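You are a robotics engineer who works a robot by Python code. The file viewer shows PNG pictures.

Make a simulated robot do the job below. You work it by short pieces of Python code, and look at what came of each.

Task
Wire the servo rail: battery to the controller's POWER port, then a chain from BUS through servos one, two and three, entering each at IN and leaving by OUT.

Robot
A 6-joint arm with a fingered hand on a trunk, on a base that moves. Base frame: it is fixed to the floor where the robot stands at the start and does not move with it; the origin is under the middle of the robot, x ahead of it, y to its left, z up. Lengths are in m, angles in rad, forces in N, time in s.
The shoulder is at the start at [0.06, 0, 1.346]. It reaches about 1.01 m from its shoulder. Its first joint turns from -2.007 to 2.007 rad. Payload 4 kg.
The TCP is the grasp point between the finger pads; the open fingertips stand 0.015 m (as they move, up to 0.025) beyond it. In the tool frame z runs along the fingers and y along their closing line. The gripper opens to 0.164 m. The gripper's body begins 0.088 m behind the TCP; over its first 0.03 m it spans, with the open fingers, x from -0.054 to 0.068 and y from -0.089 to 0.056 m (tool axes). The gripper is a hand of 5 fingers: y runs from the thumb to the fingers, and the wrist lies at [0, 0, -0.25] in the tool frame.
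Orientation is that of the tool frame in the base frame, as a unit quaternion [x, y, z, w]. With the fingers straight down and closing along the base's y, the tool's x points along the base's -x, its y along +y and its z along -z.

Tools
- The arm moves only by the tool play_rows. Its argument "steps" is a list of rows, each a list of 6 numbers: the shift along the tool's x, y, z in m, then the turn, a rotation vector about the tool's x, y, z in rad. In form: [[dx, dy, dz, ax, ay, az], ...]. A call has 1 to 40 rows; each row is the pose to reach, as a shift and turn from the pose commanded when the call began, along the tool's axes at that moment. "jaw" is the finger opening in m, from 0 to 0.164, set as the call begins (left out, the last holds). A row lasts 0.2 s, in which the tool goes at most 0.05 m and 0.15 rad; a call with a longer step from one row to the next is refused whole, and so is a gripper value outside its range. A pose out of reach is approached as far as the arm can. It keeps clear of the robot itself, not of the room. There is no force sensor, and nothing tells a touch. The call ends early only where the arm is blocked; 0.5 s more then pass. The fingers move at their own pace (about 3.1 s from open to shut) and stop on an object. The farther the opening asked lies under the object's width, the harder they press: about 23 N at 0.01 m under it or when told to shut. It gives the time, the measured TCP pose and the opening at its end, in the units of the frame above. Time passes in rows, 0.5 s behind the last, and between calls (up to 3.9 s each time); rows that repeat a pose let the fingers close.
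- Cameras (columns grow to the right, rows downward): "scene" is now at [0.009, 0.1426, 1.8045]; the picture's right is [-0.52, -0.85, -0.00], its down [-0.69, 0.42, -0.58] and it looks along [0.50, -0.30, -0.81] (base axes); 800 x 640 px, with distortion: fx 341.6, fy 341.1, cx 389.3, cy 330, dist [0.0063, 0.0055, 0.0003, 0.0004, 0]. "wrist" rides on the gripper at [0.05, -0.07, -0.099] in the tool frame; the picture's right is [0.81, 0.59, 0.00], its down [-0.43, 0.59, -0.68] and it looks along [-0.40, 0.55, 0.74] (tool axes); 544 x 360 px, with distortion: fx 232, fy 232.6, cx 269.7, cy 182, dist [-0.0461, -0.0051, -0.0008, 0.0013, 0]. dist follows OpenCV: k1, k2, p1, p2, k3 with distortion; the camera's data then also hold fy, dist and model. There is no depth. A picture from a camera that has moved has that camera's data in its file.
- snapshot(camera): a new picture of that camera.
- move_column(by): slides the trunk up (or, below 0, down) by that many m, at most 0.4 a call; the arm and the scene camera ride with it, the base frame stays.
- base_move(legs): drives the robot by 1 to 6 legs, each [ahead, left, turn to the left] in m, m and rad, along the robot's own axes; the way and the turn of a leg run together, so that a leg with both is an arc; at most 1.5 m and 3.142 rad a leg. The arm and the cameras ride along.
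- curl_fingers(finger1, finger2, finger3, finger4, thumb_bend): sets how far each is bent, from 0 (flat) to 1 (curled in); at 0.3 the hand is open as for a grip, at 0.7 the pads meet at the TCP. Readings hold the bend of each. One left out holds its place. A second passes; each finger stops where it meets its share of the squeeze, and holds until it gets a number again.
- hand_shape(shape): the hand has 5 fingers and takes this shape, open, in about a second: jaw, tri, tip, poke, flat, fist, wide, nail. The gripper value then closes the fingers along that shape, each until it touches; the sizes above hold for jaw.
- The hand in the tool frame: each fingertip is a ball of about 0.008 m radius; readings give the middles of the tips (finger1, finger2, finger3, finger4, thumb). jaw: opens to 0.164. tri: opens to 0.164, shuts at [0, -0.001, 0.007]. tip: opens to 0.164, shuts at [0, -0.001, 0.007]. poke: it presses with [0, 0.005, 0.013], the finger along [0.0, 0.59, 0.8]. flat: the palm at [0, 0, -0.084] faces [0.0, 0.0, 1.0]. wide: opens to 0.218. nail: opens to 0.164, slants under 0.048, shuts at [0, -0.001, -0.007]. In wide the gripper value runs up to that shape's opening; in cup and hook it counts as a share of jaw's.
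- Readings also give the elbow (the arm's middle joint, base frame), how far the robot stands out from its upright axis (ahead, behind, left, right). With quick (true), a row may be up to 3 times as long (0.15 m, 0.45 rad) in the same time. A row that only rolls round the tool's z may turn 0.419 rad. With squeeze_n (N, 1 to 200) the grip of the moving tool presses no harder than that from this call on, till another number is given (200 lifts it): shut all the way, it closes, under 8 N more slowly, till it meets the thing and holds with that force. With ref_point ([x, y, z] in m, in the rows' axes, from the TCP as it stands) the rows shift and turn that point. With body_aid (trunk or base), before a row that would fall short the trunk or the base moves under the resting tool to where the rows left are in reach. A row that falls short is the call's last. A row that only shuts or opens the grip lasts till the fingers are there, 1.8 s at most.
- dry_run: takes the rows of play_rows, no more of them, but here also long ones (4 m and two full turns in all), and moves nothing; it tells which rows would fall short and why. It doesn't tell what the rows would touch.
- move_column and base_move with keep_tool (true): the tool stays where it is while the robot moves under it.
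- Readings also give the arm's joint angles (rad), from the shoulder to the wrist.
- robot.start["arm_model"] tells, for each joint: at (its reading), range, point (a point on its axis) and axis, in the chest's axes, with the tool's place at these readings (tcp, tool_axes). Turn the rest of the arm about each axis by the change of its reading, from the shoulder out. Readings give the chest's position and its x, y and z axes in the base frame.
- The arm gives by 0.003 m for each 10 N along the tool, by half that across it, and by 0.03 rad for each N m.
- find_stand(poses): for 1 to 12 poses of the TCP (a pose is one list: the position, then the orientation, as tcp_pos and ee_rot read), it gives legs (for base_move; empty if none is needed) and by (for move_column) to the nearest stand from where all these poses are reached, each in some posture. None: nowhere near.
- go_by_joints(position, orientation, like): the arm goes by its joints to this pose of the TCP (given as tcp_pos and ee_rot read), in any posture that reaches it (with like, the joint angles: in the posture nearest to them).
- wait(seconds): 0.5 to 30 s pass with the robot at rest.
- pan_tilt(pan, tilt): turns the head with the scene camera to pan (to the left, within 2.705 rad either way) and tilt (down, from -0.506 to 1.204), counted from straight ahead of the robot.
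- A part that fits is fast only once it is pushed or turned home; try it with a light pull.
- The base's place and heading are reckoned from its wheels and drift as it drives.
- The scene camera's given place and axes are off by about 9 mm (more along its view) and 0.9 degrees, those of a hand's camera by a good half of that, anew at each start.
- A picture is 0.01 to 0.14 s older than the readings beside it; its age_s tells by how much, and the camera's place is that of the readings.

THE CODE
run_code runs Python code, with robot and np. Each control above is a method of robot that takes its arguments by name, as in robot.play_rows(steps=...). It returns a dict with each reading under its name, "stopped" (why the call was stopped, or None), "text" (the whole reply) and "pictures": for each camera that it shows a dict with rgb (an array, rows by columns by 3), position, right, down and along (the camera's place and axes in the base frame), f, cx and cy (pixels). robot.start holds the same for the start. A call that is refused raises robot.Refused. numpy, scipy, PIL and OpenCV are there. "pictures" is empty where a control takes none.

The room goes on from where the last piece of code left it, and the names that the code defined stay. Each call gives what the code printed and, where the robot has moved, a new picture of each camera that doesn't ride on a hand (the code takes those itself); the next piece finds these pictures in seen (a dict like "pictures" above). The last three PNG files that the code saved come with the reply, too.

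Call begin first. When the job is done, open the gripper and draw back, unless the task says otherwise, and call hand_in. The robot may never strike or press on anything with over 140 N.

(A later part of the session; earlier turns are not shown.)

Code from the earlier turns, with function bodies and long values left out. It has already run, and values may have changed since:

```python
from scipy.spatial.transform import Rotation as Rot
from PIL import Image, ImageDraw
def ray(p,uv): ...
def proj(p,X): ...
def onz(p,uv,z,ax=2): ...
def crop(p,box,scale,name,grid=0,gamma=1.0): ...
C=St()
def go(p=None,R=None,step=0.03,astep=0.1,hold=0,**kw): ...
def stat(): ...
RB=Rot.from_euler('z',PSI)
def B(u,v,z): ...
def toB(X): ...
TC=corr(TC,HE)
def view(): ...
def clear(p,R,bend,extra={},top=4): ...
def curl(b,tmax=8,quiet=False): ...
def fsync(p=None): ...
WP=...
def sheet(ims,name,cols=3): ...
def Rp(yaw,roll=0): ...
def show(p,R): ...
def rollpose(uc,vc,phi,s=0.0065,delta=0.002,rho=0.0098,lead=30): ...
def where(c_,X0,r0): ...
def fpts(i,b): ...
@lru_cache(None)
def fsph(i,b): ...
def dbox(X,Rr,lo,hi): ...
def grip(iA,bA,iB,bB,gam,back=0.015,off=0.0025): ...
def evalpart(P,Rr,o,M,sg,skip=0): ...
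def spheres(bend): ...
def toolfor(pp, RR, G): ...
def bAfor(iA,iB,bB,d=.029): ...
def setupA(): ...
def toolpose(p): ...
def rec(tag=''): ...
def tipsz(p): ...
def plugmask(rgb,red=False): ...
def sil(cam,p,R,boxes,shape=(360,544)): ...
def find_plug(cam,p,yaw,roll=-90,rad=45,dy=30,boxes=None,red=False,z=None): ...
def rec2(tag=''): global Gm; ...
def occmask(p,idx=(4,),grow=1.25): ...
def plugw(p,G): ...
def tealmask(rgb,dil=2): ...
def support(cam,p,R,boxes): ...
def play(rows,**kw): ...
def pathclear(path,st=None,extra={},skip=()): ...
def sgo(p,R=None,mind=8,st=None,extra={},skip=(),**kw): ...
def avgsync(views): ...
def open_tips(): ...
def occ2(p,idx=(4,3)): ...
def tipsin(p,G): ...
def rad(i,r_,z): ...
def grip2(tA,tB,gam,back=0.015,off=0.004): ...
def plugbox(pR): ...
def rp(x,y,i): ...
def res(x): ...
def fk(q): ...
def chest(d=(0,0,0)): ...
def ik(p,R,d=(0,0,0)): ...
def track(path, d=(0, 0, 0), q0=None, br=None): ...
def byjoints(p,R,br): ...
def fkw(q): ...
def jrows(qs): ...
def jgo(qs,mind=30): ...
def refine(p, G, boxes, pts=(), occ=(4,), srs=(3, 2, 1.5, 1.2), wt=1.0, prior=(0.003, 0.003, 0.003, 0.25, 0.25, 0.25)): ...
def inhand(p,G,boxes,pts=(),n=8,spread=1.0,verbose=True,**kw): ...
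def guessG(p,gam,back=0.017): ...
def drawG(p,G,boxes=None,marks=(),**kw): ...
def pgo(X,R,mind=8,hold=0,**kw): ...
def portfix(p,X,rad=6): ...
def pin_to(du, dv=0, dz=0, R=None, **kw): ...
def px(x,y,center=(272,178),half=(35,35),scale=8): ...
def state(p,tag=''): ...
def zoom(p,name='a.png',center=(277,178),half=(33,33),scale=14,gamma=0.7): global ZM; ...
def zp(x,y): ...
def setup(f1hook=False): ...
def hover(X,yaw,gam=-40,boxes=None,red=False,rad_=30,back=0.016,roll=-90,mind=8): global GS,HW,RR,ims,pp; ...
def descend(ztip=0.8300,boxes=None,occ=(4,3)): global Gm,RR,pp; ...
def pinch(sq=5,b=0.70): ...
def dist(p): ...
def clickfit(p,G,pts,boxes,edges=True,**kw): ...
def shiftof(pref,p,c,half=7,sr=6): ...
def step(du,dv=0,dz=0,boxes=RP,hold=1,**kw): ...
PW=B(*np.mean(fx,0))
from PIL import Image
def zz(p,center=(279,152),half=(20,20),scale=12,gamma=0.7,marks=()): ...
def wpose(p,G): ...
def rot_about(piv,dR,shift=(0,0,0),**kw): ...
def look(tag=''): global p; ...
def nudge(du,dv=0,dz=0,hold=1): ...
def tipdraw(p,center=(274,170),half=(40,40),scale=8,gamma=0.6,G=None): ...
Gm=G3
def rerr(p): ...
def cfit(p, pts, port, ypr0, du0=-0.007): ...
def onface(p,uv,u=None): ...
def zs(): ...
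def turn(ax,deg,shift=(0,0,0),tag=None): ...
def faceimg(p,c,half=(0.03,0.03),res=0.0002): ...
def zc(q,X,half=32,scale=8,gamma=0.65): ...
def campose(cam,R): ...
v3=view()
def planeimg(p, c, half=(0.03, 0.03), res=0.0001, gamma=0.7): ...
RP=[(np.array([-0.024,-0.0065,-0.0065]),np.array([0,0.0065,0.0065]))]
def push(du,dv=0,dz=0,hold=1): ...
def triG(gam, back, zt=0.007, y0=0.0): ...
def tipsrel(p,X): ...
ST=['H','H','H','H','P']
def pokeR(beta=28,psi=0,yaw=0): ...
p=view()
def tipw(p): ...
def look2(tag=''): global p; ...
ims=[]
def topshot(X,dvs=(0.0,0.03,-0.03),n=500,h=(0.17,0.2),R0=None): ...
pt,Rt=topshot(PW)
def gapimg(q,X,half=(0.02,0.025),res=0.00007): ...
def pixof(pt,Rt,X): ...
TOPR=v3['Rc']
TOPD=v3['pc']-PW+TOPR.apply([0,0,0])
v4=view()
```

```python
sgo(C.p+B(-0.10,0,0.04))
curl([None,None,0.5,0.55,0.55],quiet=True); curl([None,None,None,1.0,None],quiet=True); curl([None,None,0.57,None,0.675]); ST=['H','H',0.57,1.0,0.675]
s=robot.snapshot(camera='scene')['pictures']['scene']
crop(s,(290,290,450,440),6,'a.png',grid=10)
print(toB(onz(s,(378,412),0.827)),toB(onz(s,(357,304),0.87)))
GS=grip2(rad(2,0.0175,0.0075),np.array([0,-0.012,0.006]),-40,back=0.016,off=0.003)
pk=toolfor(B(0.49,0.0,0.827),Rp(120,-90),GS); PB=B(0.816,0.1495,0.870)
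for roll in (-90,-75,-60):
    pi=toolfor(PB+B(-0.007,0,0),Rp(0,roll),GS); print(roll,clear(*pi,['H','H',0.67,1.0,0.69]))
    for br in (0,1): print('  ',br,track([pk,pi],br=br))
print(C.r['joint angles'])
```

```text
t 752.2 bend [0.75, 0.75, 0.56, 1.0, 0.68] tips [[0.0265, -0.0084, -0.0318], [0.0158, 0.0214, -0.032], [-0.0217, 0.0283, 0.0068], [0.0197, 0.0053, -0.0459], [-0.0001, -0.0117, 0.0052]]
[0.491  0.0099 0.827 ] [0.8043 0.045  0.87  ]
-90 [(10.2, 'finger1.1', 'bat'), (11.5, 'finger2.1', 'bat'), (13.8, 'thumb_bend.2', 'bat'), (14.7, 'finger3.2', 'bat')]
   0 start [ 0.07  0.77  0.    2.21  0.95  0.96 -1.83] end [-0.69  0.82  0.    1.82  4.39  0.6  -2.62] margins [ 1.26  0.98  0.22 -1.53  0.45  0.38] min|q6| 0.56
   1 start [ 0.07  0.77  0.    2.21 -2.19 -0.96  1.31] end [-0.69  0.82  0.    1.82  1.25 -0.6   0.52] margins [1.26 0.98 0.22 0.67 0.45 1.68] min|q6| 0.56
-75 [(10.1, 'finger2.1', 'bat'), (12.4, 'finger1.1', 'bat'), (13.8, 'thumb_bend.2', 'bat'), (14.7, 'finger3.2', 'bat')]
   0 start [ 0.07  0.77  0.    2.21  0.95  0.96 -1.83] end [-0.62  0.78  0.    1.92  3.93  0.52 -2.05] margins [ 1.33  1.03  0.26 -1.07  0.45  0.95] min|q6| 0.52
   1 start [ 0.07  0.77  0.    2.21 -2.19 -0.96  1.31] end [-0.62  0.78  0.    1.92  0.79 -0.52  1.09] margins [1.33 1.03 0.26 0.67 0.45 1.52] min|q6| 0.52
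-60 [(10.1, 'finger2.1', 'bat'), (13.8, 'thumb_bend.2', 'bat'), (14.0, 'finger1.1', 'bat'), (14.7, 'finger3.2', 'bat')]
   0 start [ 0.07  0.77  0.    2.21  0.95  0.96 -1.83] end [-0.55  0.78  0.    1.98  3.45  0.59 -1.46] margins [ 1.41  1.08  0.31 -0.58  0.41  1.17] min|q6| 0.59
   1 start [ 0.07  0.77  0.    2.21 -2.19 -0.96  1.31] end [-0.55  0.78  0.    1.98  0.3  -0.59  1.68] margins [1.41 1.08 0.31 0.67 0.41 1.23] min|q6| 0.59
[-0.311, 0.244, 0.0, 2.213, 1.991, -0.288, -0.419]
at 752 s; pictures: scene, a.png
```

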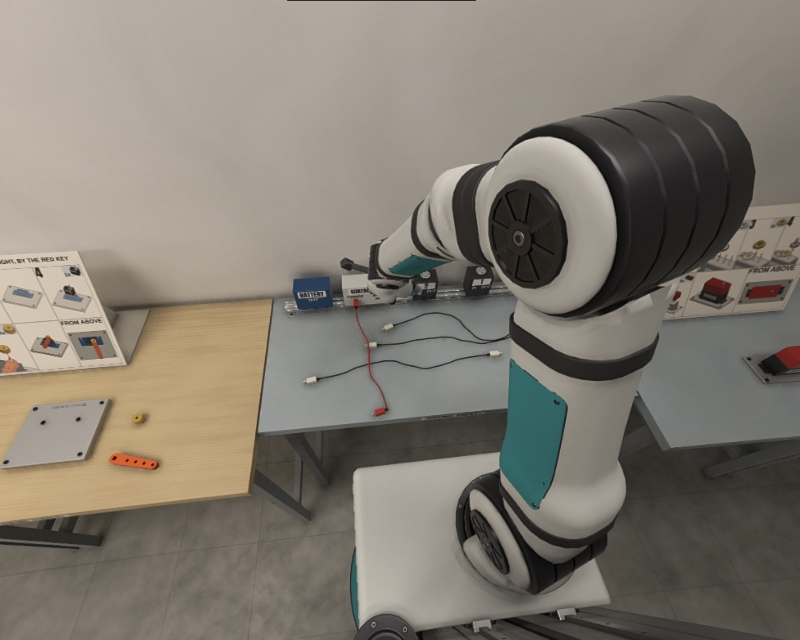

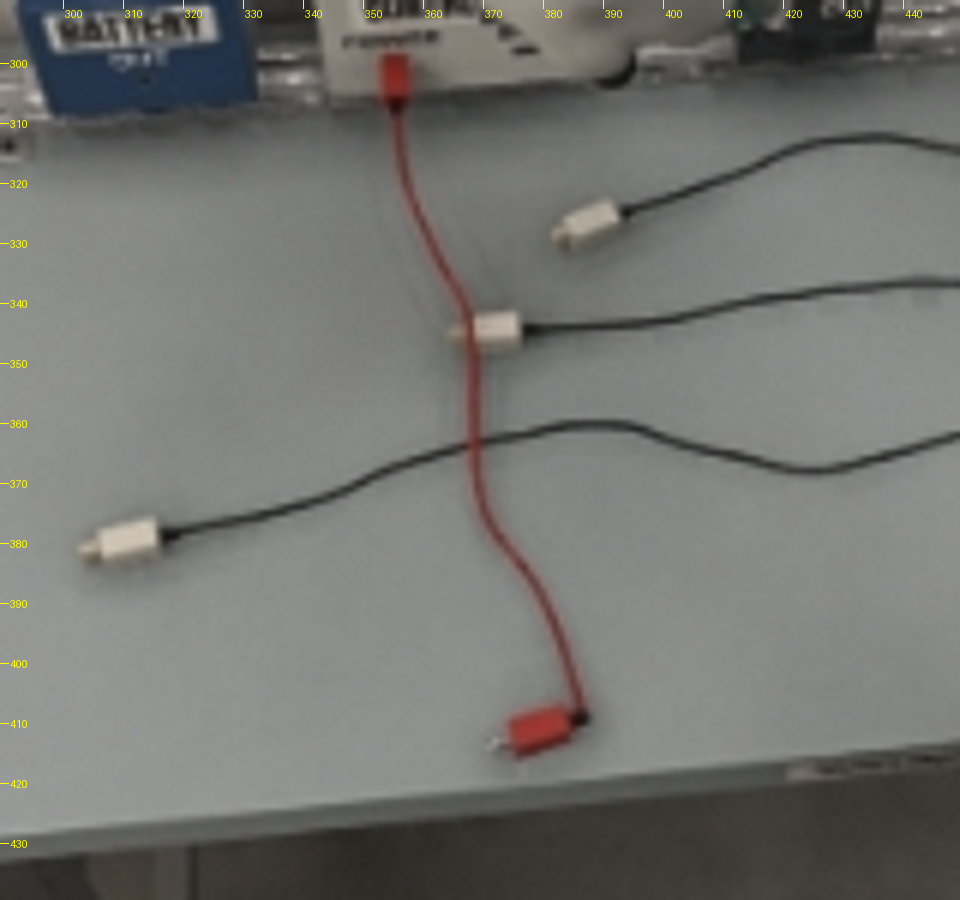

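```python
Xr=B(0.489,0.013,0.827)
def via(X,R,G=None): return toolfor(X,R,G or GS)
path=[(C.p,C.R),via(B(0.70,0.02,0.98),Rp(0,-70)),via(B(0.60,0.0,0.96),Rp(55,-80)),via(Xr+B(0.01,-0.04,0.08),Rp(106,-90))]
print(track(path,br=1))
for pt,Rt in path[1:]: sgo(pt,Rt,astep=0.12)
print(C.r['joint angles'])
REDMODE=True
p=hover(Xr,106,-40,boxes=RP,red=True,rad_=35,back=0.016)
sheet(ims,'a.png',1); Image.fromarray(p['rgb']).resize((1088,720),Image.LANCZOS).save('w.png')
```

```text
start [-0.31  0.25  0.    2.21  1.96 -0.29 -0.39] end [ 0.21  0.49  0.    2.39 -2.15 -1.    1.43] margins [ 1.5   0.5  -0.06  0.71  0.41  1.19] min|q6| 0.24
Traceback (most recent call last):
  File "code139", line 5, in <module>
    for pt,Rt in path[1:]: sgo(pt,Rt,astep=0.12)
                           ~~~^^^^^^^^^^^^^^^^^^
  File "code53", line 15, in sgo
    t=robot.dry_run(steps=rel(rows[:40]))['text']; assert 'every row is in reach' in t,t
                                                          ^^^^^^^^^^^^^^^^^^^^^^^^^^^^
AssertionError: would fall short: row 2, 3, 4, 5, 6, 7, 8, 9 (row 2: joint 3 at its end (1 is at the shoulder); short by 0.003 m and 0.017 rad; the last pose is in reach with the trunk moved by 0.05 m; with body_aid the robot looks for a place from which the rows are in reach)
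fingertips at the last pose, as now bent (base frame): [[0.569, -0.069, 1.01], [0.593, -0.089, 1.007], [0.608, -0.091, 0.955], [0.574, -0.088, 1.017], [0.577, -0.06, 0.967]]
at 754 s; pictures: scene
```

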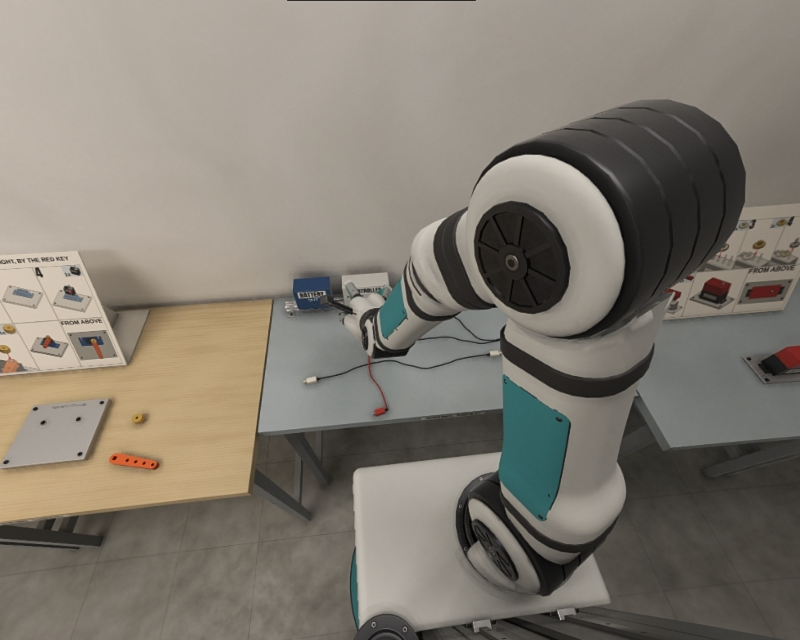

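```python
path=[(C.p,C.R),via(B(0.70,0.03,0.96),Rp(55,-80)),via(B(0.63,0.02,0.94),Rp(106,-90)),via(Xr+B(0.01,-0.04,0.07),Rp(106,-90))]
print(track(path,br=1))
for pt,Rt in path[1:]: sgo(pt,Rt,astep=0.12)
print(C.r['joint angles'])
REDMODE=True
p=hover(Xr,106,-40,boxes=RP,red=True,rad_=35,back=0.016)
sheet(ims,'a.png',1); Image.fromarray(p['rgb']).resize((1088,720),Image.LANCZOS).save('w.png')
```

```text
start [-0.46  0.23  0.    2.5   0.39 -0.5   1.41] end [ 0.21  0.52  0.    2.38 -2.14 -0.99  1.41] margins [1.5  0.54 0.06 0.7  0.31 1.02] min|q6| 0.50
[0.211, 0.52, 0.0, 2.388, -2.136, -0.991, 1.405]
eps 5.2 rA 0.0173
fit n 77 rms px 0.35 sd [ 0.1536  0.1468 12.2936]
score 0.76
plug at [0.4881 0.0078 0.827 ] yaw,pitch,roll [101.7   0.  -90. ]
at 761 s; pictures: scene, a.png, w.png
```

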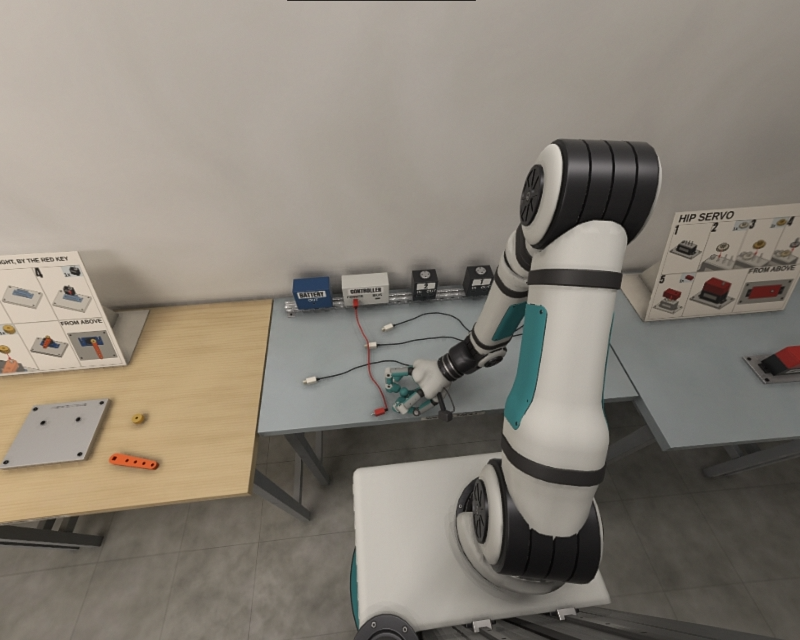

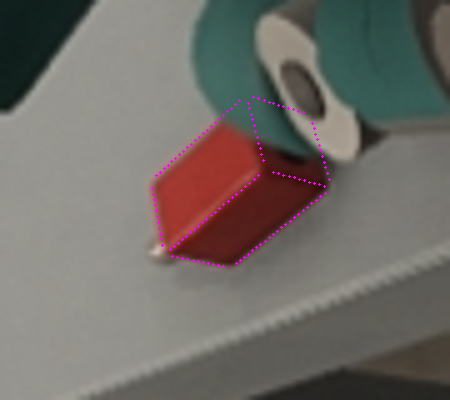

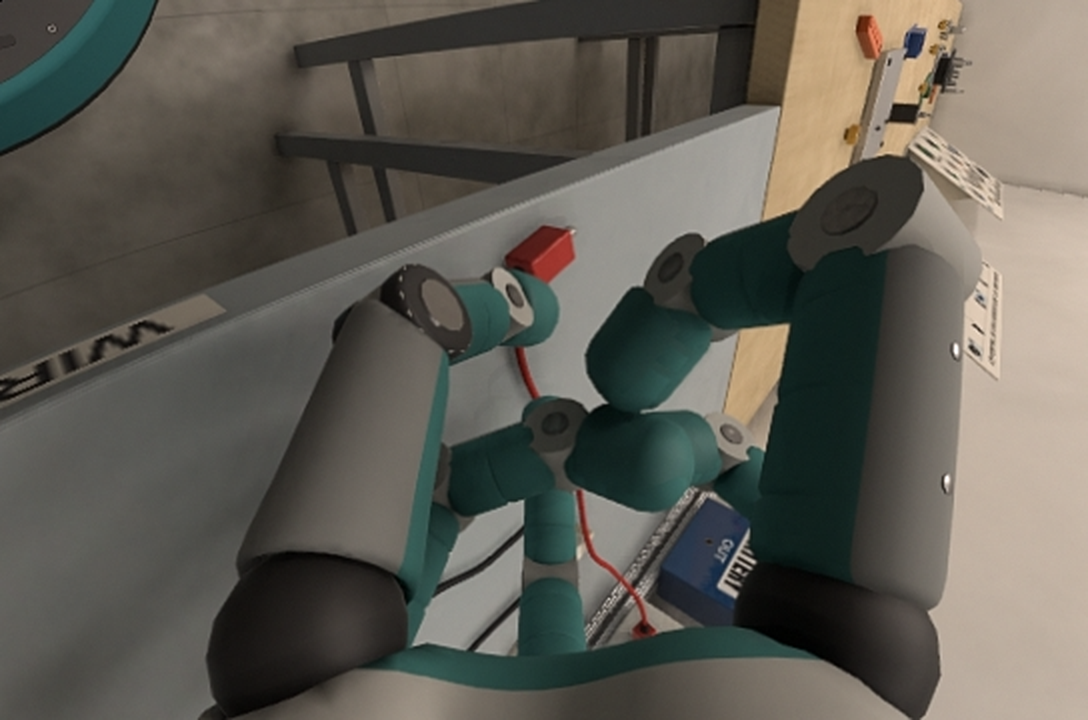

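```python
C.r=robot.curl_fingers(finger3=0.61); ST=['H','H',0.61,1.0,0.675]
p=descend(0.8298,RP,(4,3)); sheet([ims[-1],drawG(p,Gm,RP,scale=5,half=(45,40))],'a.png',2)
```

```text
sync [1.2 2.  0.3] fits [[0.486, 0.007, 0.827], [0.4872, 0.0079, 0.827], [0.4861, 0.0071, 0.827]]
plug at [0.4868 0.0074 0.827 ] yaw,pitch,roll [102.7   0.  -90. ]
low t 765.3 err [0.2 0.5 0.3] bend [0.75, 0.75, 0.61, 1.0, 0.68] [-0.0156, 0.0218, 0.0073] [-0.0001, -0.0114, 0.005]
tips z [0.8289 0.8298] moved [0. 0. 0. 0. 0.]
[[-18.2, -1.8, -20.9], [-16.1, -2.7, 15.7]]
at 765 s; pictures: scene, a.png
```

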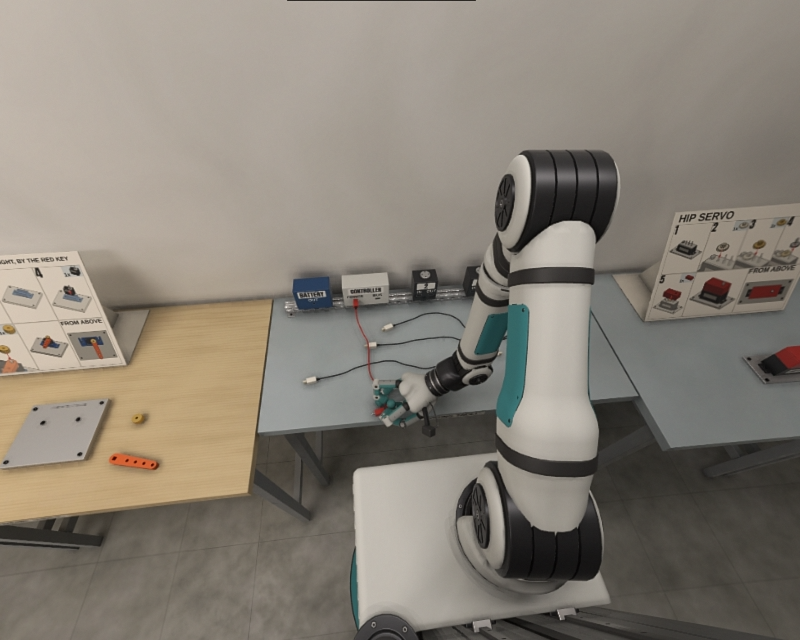

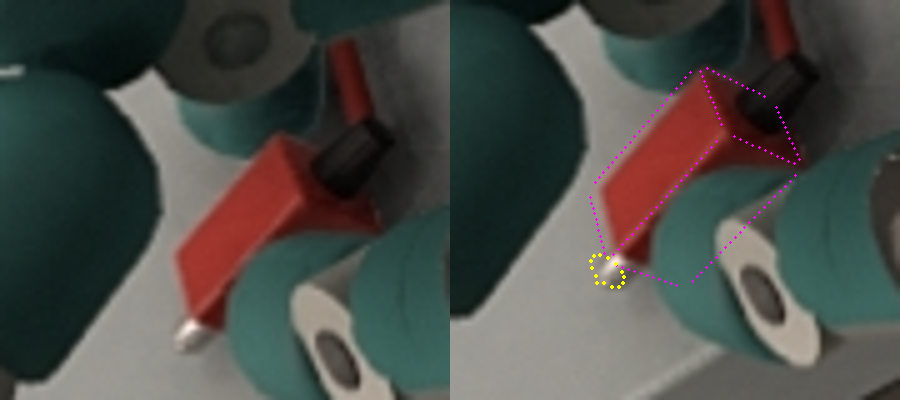

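```python
ims=[]
p=pinch(12,0.72); sheet(ims,'a.png',3)
```

```text
close t 766.9 err [0.2 0.5 0.4] bend [0.75, 0.75, 0.65, 1.0, 0.68] [-0.0102, 0.0141, 0.0085] [0.0006, -0.0109, 0.0039]
lifted t 767.6 err [ 0.2  0.8 -0.8] bend [0.75, 0.75, 0.64, 1.0, 0.66] [-0.0102, 0.0139, 0.0103] [0.0, -0.0083, 0.0009]
dist 26.2
at 768 s; pictures: scene, a.png
```

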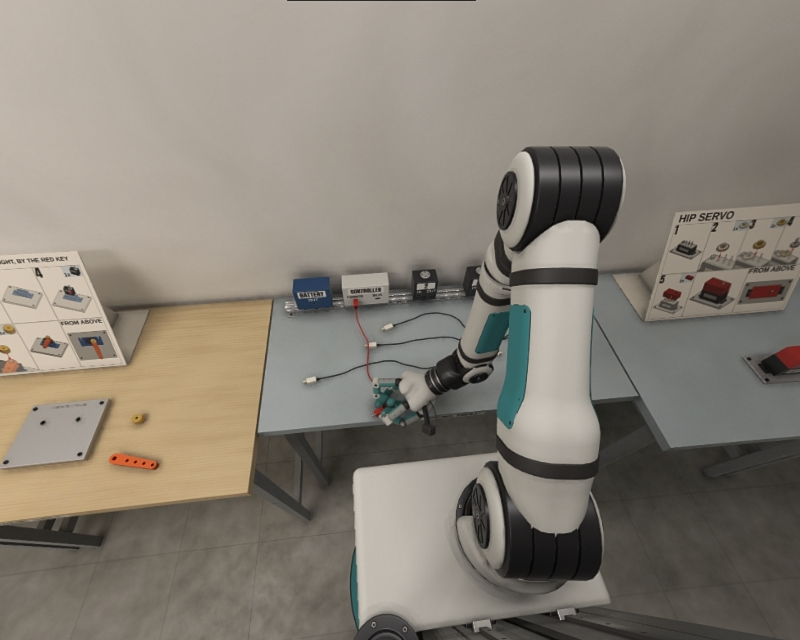

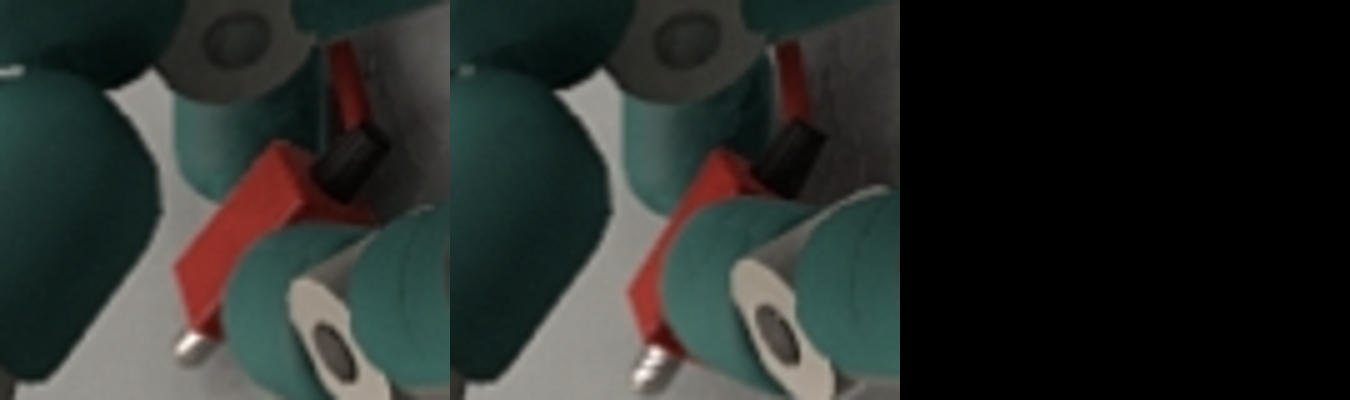

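```python
play([(C.p,C.R)],squeeze_n=22); C.r=robot.curl_fingers(finger3=0.72); p=rec('tight'); print(dist(p))
C.r=robot.wait(seconds=0.6); p=rec('w'); print(dist(p))
sheet(ims[-2:],'a.png',2)
```

```text
tight t 769.2 err [-0.1  0.5 -0.8] bend [0.75, 0.75, 0.65, 1.0, 0.82] [-0.0044, 0.0154, 0.009] [0.0006, -0.0066, 0.0008]
24.004999479275142
w t 769.8 err [-0.1  0.5 -0.8] bend [0.75, 0.75, 0.65, 1.0, 0.82] [-0.0044, 0.0154, 0.009] [0.0006, -0.0066, 0.0008]
24.004999479275142
at 770 s; pictures: scene, a.png
```

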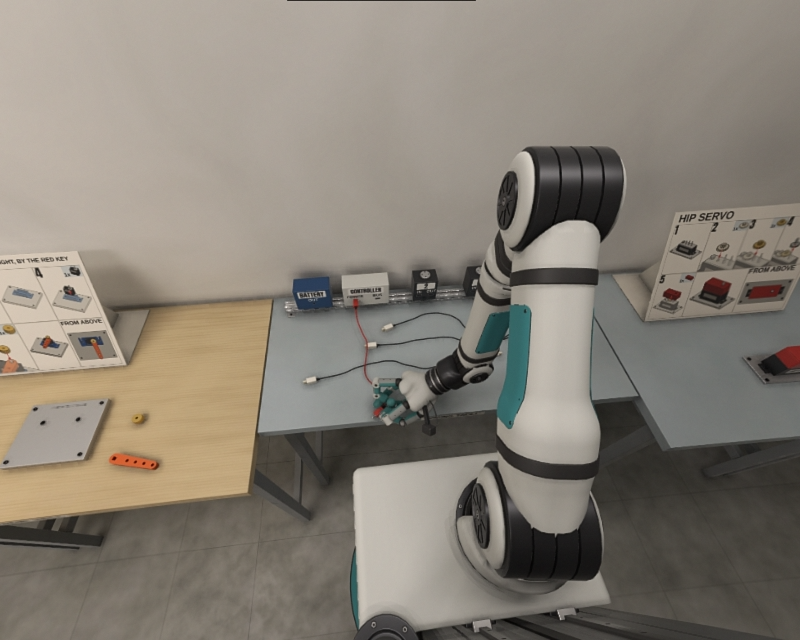

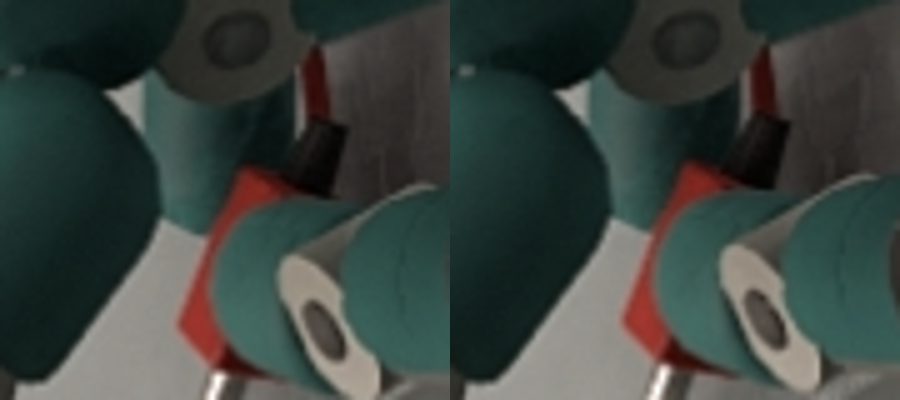

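```python
go(C.p+B(0.03,0.005,0.015),step=0.01,hold=2); p=rec('up'); print(dist(p))
zoom(p,'a.png',center=(277,165),half=(36,36),scale=13,gamma=0.6)
```

```text
up t 771.1 err [ 0.1  0.  -1.3] bend [0.75, 0.75, 0.65, 1.0, 0.82] [-0.0044, 0.0154, 0.009] [0.0006, -0.0066, 0.0008]
24.004999479275142
at 771 s; pictures: scene, a.png
```

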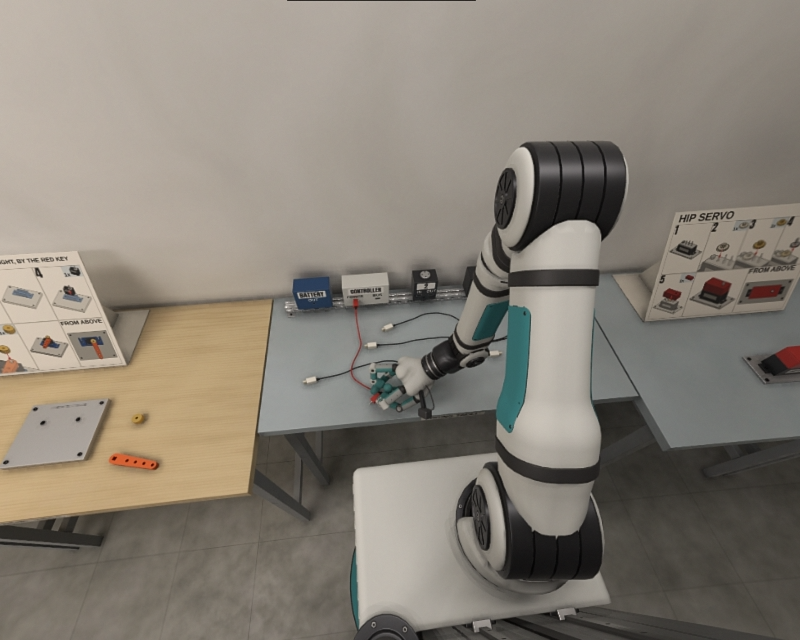

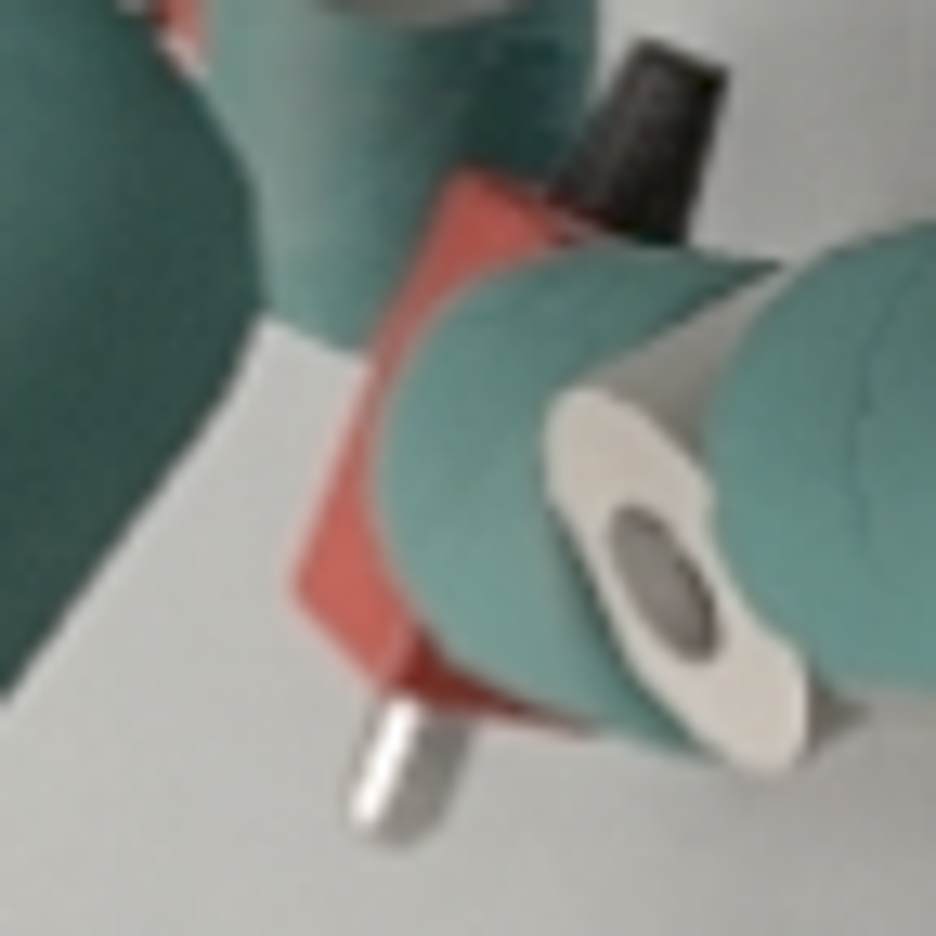

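```python
RP=[(np.array([-0.0238,-0.0064,-0.0064]),np.array([0,0.0064,0.0064]))]; Lr,Hy,Hz=0.0238,0.0064,0.0064
g0=guessG(p,-35,0.016)
Gm=clickfit(p,g0[:2],[((0,-Hy,-Hz),(287,592)),((-Lr,-Hy,-Hz),(455,163)),((0,-Hy,Hz),(388,702)),((0.0066,0,0),(400,798))],RP)
Image.fromarray(drawG(p,Gm,RP,scale=10,half=(36,36),gamma=0.7,center=(277,165))).save('a.png')
ST=['H','H',0.66,1.0,0.70]
for roll in (-90,-75,-60,-45):
    pi=toolfor(PB+B(-0.005,0,0),Rp(0,roll),Gm); print(roll,clear(*pi,ST),toB(pi[1].apply([0,0,1])).round(2))
    print('  ',track([(C.p,C.R),toolfor(B(0.62,0.10,0.87),Rp(70,-70),Gm),toolfor(B(0.72,0.15,0.875),Rp(20,roll),Gm),pi],br=1))
```

```text
res [[-0.0, -0.7], [-0.1, 0.3], [0.0, -0.1], [0.1, 0.2]]
  tip [10.2 -5.4 27.4] ypr [128.9   5.3 -87. ] [[-19.4, -6.6, -11.6], [-15.6, -6.9, 12.1]]
res [[0.2, -0.4], [0.0, 0.1], [-0.1, 0.2], [0.3, 0.6]]
  tip [ 9.8 -4.3 28.7] ypr [128.9   4.9 -88.4] [[-19.7, -7.2, -10.1], [-15.9, -8.1, 13.6]]
-90 [(-1.5, 'finger1.1', 'bat'), (8.5, 'thumb_bend.2', 'bat'), (20.7, 'finger3.2', 'bat'), (25.1, 'finger2.1', 'bat')] [ 0.7  -0.44 -0.56]
   start [ 0.11  0.67  0.    2.36 -1.86 -0.9   1.25] end [-0.8   1.01  0.    1.48  1.82 -0.99  0.35] margins [1.07 0.85 0.09 1.   0.43 1.33] min|q6| 0.66
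-75 [(3.1, 'finger1.1', 'bat'), (8.5, 'thumb_bend.2', 'bat'), (20.7, 'finger3.2', 'bat'), (24.3, 'finger2.1', 'bat')] [ 0.7  -0.28 -0.66]
   start [ 0.11  0.67  0.    2.36 -1.86 -0.9   1.25] end [-0.75  0.9   0.    1.63  1.74 -0.76  0.58] margins [1.16 0.86 0.09 1.   0.51 1.33] min|q6| 0.60
-60 [(5.8, 'finger1.1', 'bat'), (8.5, 'thumb_bend.2', 'bat'), (20.7, 'finger3.2', 'bat'), (24.2, 'finger2.1', 'bat')] [ 0.7  -0.1  -0.71]
   start [ 0.11  0.67  0.    2.36 -1.86 -0.9   1.25] end [-0.69  0.81  0.    1.76  1.53 -0.55  0.92] margins [1.26 0.86 0.09 1.   0.51 1.31] min|q6| 0.48
-45 [(4.8, 'finger1.1', 'bat'), (8.5, 'thumb_bend.2', 'bat'), (20.7, 'finger3.2', 'bat'), (24.2, 'finger2.1', 'bat')] [ 0.7   0.09 -0.71]
   start [ 0.11  0.67  0.    2.36 -1.86 -0.9   1.25] end [-0.61  0.76  0.    1.87  1.02 -0.39  1.53] margins [1.35 0.86 0.09 1.   0.51 0.93] min|q6| 0.39
at 771 s; pictures: a.png
```

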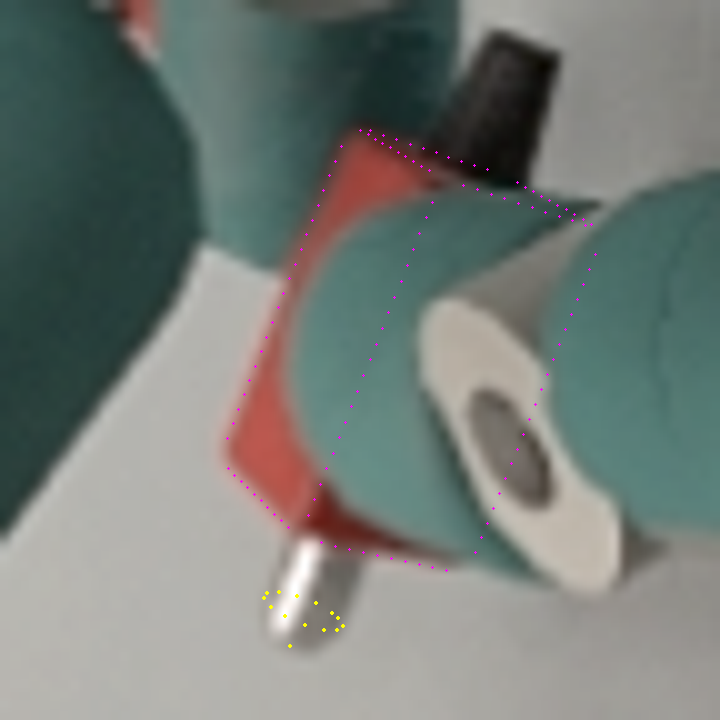

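```python
ims=[]
W=[(B(0.535,0.10,0.865),Rp(110,-85)),(B(0.60,0.20,0.875),Rp(75,-75)),(B(0.69,0.20,0.878),Rp(35,-62)),(B(0.765,0.16,0.875),Rp(5,-58))]
path=[(C.p,C.R)]+[toolfor(X,R,Gm) for X,R in W]; print(track(path,br=1))
for pt,Rt in path[1:]:
    sgo(pt,Rt,step=0.015,astep=0.07,mind=6); p=rec('carry')
    if dist(p)<20: break
sheet(ims,'a.png',2)
```

```text
start [ 0.11  0.67  0.    2.36 -1.86 -0.9   1.25] end [-0.73  0.73  0.    1.92  1.32 -0.51  1.13] margins [1.22 0.88 0.1  1.   0.5  1.41] min|q6| 0.45
carry t 772.8 err [ 0.6 -0.9  0.3] bend [0.75, 0.75, 0.65, 1.0, 0.82] [-0.0048, 0.0161, 0.0093] [0.0006, -0.0066, 0.0008]
carry t 775.3 err [1.9 0.1 0.6] bend [0.75, 0.75, 0.65, 1.0, 0.82] [-0.0054, 0.0156, 0.0097] [-0.0004, -0.0062, 0.0017]
carry t 777.9 err [ 1.3 -1.9  0.3] bend [0.75, 0.75, 0.65, 1.0, 0.82] [-0.0054, 0.0156, 0.0097] [-0.0004, -0.0062, 0.0017]
carry t 779.9 err [ 1.6 -1.4 -0. ] bend [0.75, 0.75, 0.65, 1.0, 0.82] [-0.0054, 0.0156, 0.0097] [-0.0004, -0.0062, 0.0017]
at 780 s; pictures: scene, a.png
```

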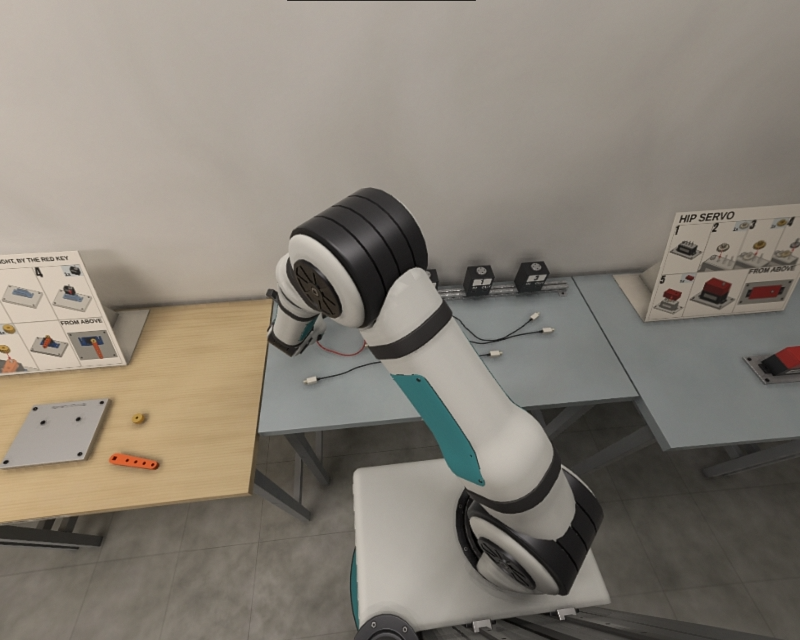

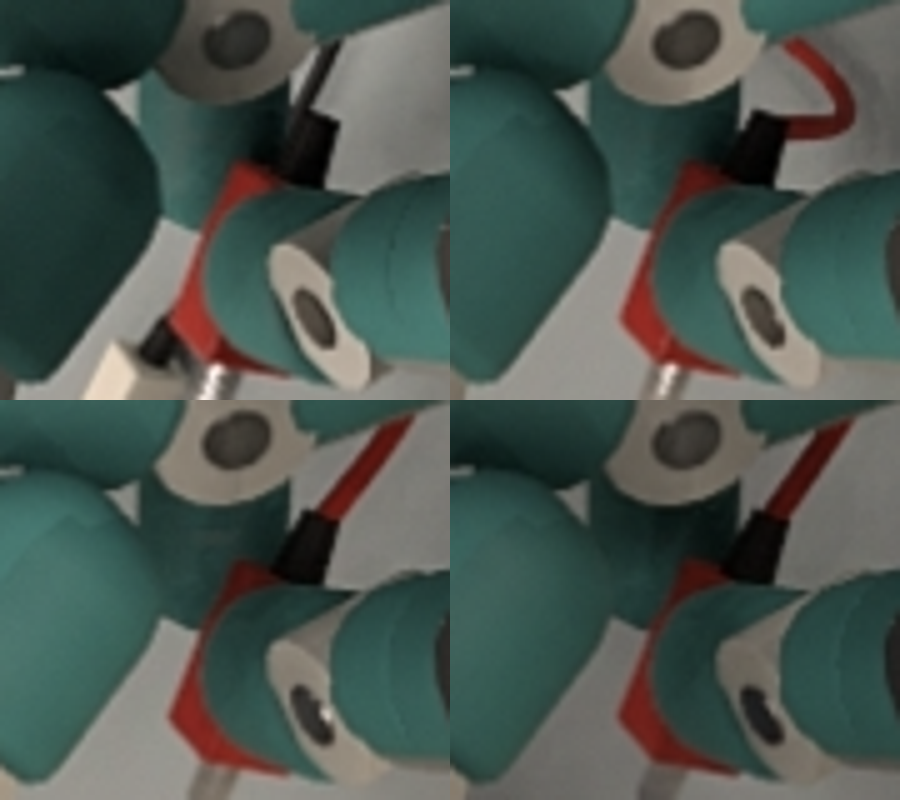

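```python
RI=Rp(0,-58); PB=B(0.8165,0.1490,0.8695)
fsync(); pt,Rt=toolfor(PB+B(-0.034,0,0),RI,Gm); sgo(pt,Rt,step=0.01,hold=2,mind=6); pa=view()
pt,Rt=toolfor(PB+B(-0.019,0,0),RI,Gm); sgo(pt,Rt,step=0.006,hold=2,mind=6); p=view(); state(p)
sheet([drawG(q,Gm,RP,marks=[PB],scale=7,half=(40,48),gamma=0.6,center=(285,145)) for q in (pa,p)],'a.png',2)
```

```text
err [-0.3  0.5 -1.4] tips [[-5.4, 15.6, 9.7], [-0.4, -6.2, 1.7]]
at 782 s; pictures: scene, a.png
```

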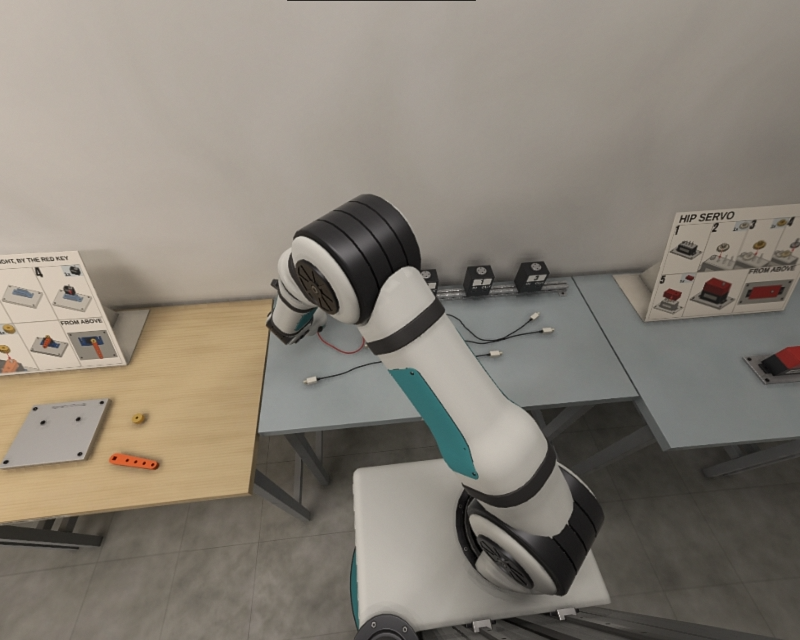

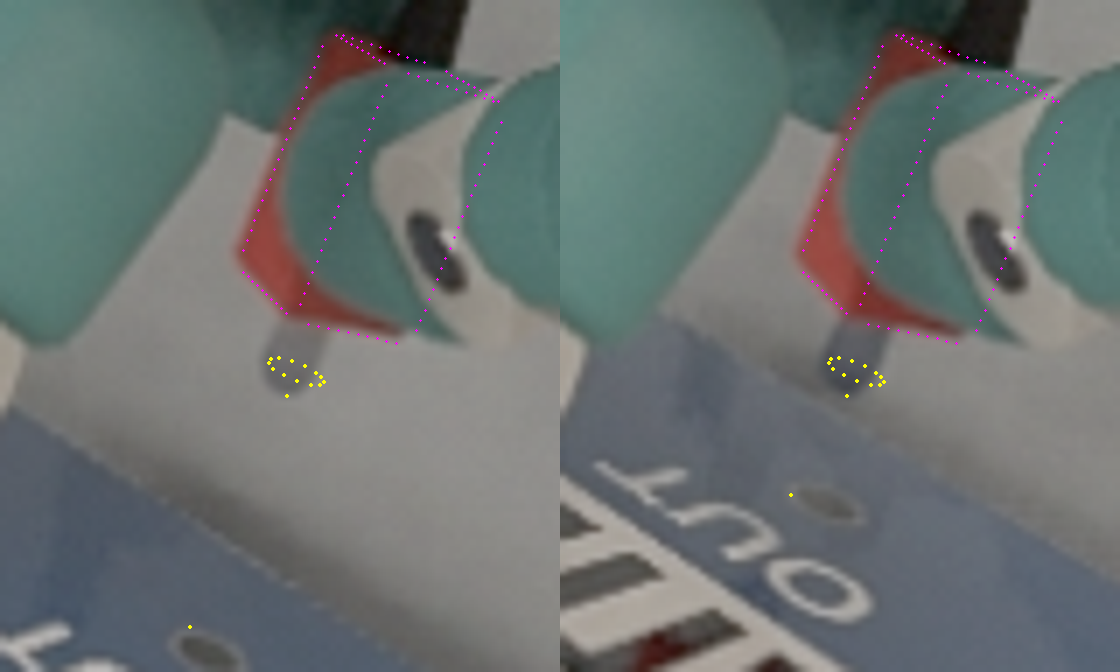

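```python
for q,uv in ((pa,(294.8,99.2)),(p,(286.2,120.5))):
    X=onz(q,uv,0.8690); e=q['pt']-q['pc']; print(toB(X).round(4),'in cmd frame',toB(X-e).round(4),'LOS',toB(ray(q,uv)[1]).round(2),(toB(e)*1e3).round(1),(toB(q['pm']-q['pc'])*1e3).round(1))
def refit(p,G,boxes,wt=3,occ=(4,),srs=(2,1.5,1.2)):
    G2,s=refine(p,G,boxes,(),occ=occ,srs=srs,wt=wt,prior=(.003,.003,.003,.08,.08,.08))
    print('  tip',((G2[0]+G2[1]@[.009,0,0])*1e3).round(1),'ypr',(RB.inv()*p['Rt']*Rot.from_matrix(G2[1])).as_euler('ZYX',degrees=True).round(1),tipsin(p,G2)); return G2
zoom(p,'a.png',center=(280,155),half=(36,36),scale=13,gamma=0.6)
Gt=refit(p,Gm,RP)
```

```text
[0.8179 0.1515 0.869 ] in cmd frame [0.8179 0.1514 0.869 ] LOS [ 0.44 -0.36 -0.82] [-0.   0.2  0. ] [ 0.   1.4 -0. ]
[0.8155 0.1526 0.869 ] in cmd frame [0.8161 0.1523 0.8711] LOS [ 0.36 -0.38 -0.85] [-0.6  0.3 -2.1] [-0.   0.8 -0.7]
  tip [11.2 -4.7 26.6] ypr [ -0.1  -2.9 -58.7] [[-19.5, -5.3, -11.5], [-15.1, -6.2, 11.8]]
at 782 s; pictures: a.png
```

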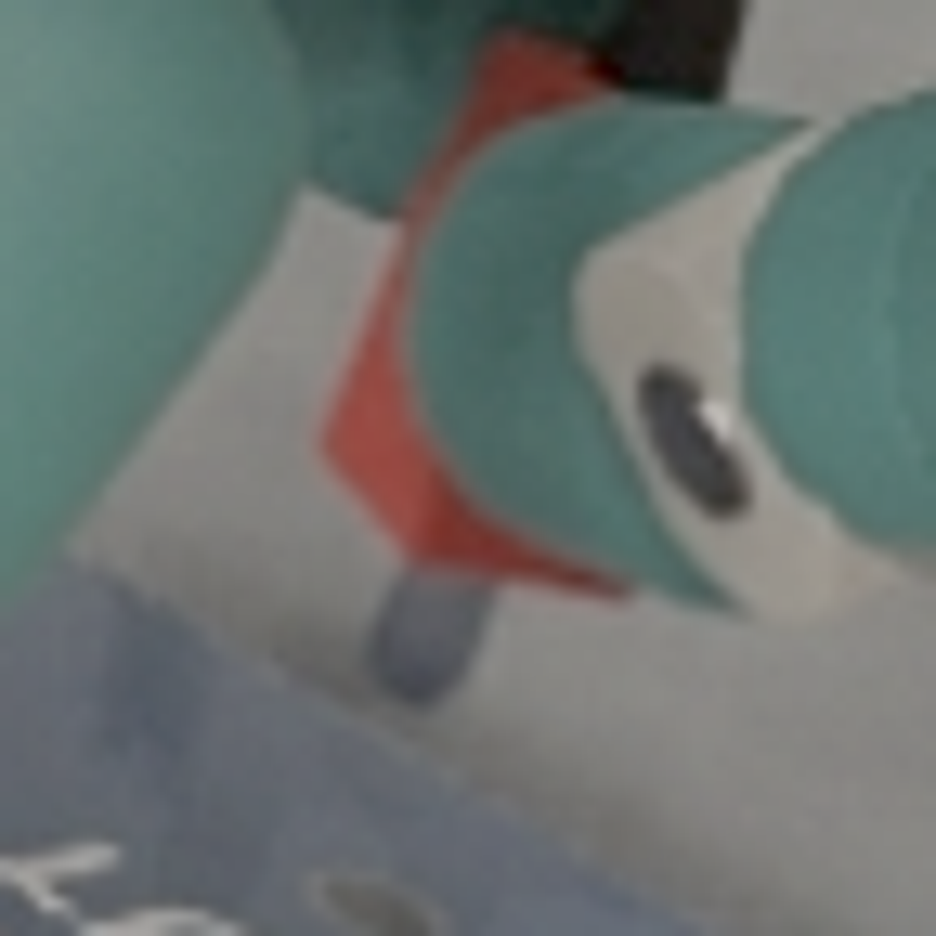

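```python
Gm=clickfit(p,Gt,[((0,-Hy,-Hz),(316,445)),((-Lr,-Hy,-Hz),(492,20)),((0,-Hy,Hz),(415,570)),((0.0066,0,0),(422,655))],RP,wt=3)
PW0=PW.copy(); PW=B(0.8167,0.1521,0.8692); RI=Rp(0,-58); pref=p; ims=[]; CEN=(283,150)
def step(du,dv=0,dz=0,hold=1,**kw):
    global p
    pin_to(du,dv,dz,hold=hold,step=0.004,**kw); p=view(); state(p,(np.array([du,dv,dz])*1e3).round(1))
    print('     plug shift px',shiftof(pref,p,proj(TC,Gm[0]+Gm[1]@[0,-Hy,-0.003])))
    ims.append(drawG(p,Gm,RP if REDMODE else WP,marks=[PW],scale=8,half=(28,28),gamma=0.6,center=CEN)); return p
print(clear(*toolfor(PW+B(-0.005,0,0),RI,Gm),ST))
CEN=(283,140)
step(-0.015); step(-0.012); step(-0.0105)
sheet(ims,'a.png',3)
```

```text
res [[0.1, -0.6], [-0.1, -0.1], [0.0, 0.1], [-0.0, 0.5]]
  tip [10.  -3.4 28.3] ypr [ -2.2   2.5 -58.4] [[-18.9, -5.1, -11.8], [-16.5, -6.1, 11.8]]
res [[0.3, -0.7], [-0.2, 0.0], [-0.1, 0.5], [0.1, 0.3]]
  tip [10.4 -3.9 27.7] ypr [ -1.4   0.4 -58.7] [[-19.1, -5.2, -11.7], [-15.9, -6.2, 11.9]]
[(3.8, 'finger1.1', 'bat'), (7.7, 'thumb_bend.2', 'bat'), (19.3, 'finger3.2', 'bat'), (22.0, 'finger2.1', 'bat')]
[-15.   0.   0.] err [ 0.1  0.2 -0.4] tips [[-5.4, 15.6, 9.7], [-0.4, -6.2, 1.7]]
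     plug shift px [0. 0.]
[-12.   0.   0.] err [-0.1  1.1  0. ] tips [[-5.4, 15.6, 9.7], [-0.4, -6.2, 1.7]]
     plug shift px [0. 0.]
[-10.5   0.    0. ] err [-0.1  1.4  0.8] tips [[-5.4, 15.6, 9.7], [-0.4, -6.2, 1.7]]
     plug shift px [0. 0.]
at 784 s; pictures: scene, a.png
```

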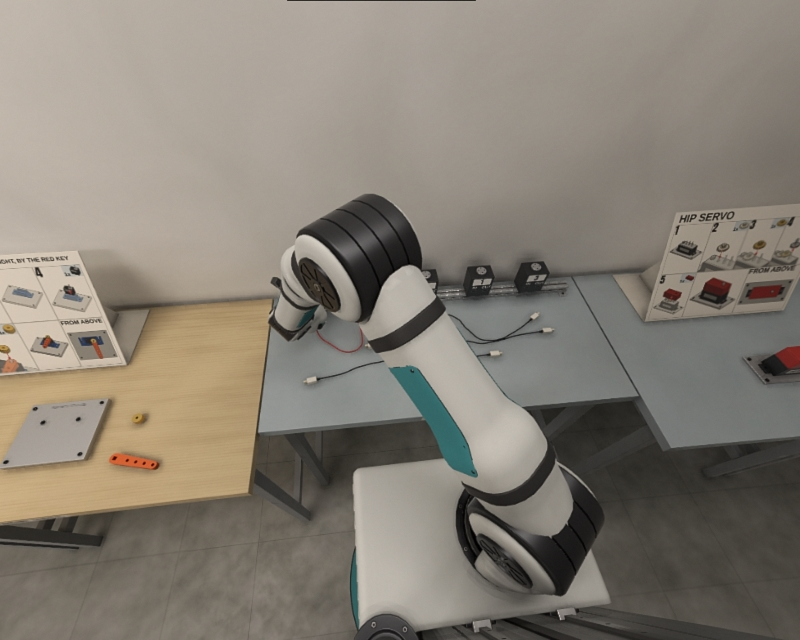

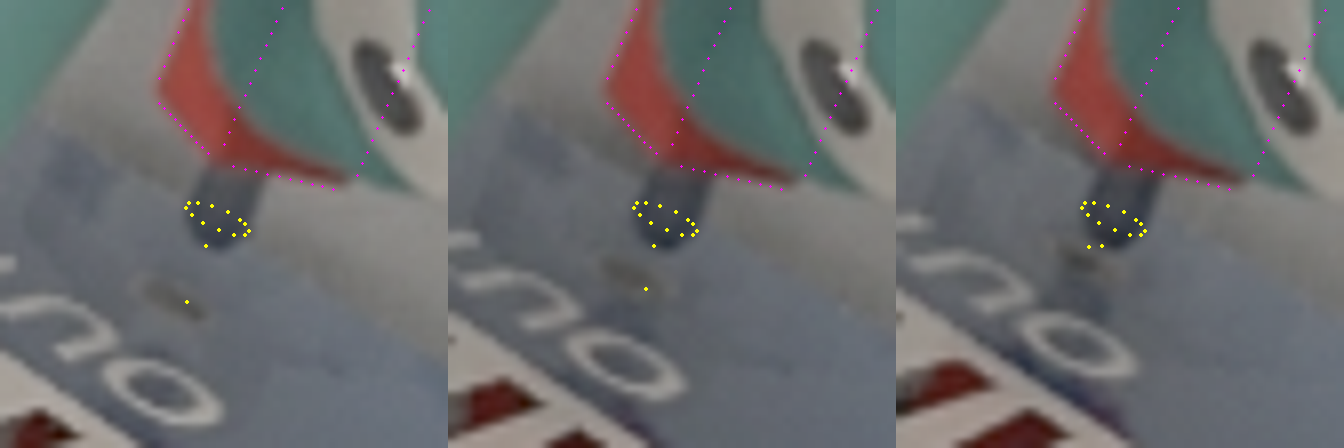

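```python
ims=[]
step(-0.009,-0.0011,-0.0003); step(-0.007,-0.0011,-0.0003); step(-0.005,-0.0011,-0.0003)
sheet(ims,'a.png',3)
```

```text
[-9.  -1.1 -0.3] err [0.3 1.4 0. ] tips [[-5.4, 15.6, 9.7], [-0.4, -6.2, 1.7]]
     plug shift px [0. 0.]
[-7.  -1.1 -0.3] err [-0.1  0.3  0.3] tips [[-1.6, 6.5, 5.3], [-0.4, -19.5, 8.5]]
     plug shift px [-4.  -3.2]
[-5.  -1.1 -0.3] err [-0.3  1.5 -0.7] tips [[-1.8, 13.8, 8.0], [0.1, -9.4, 4.2]]
     plug shift px [-0.8  3. ]
at 786 s; pictures: scene, a.png
```

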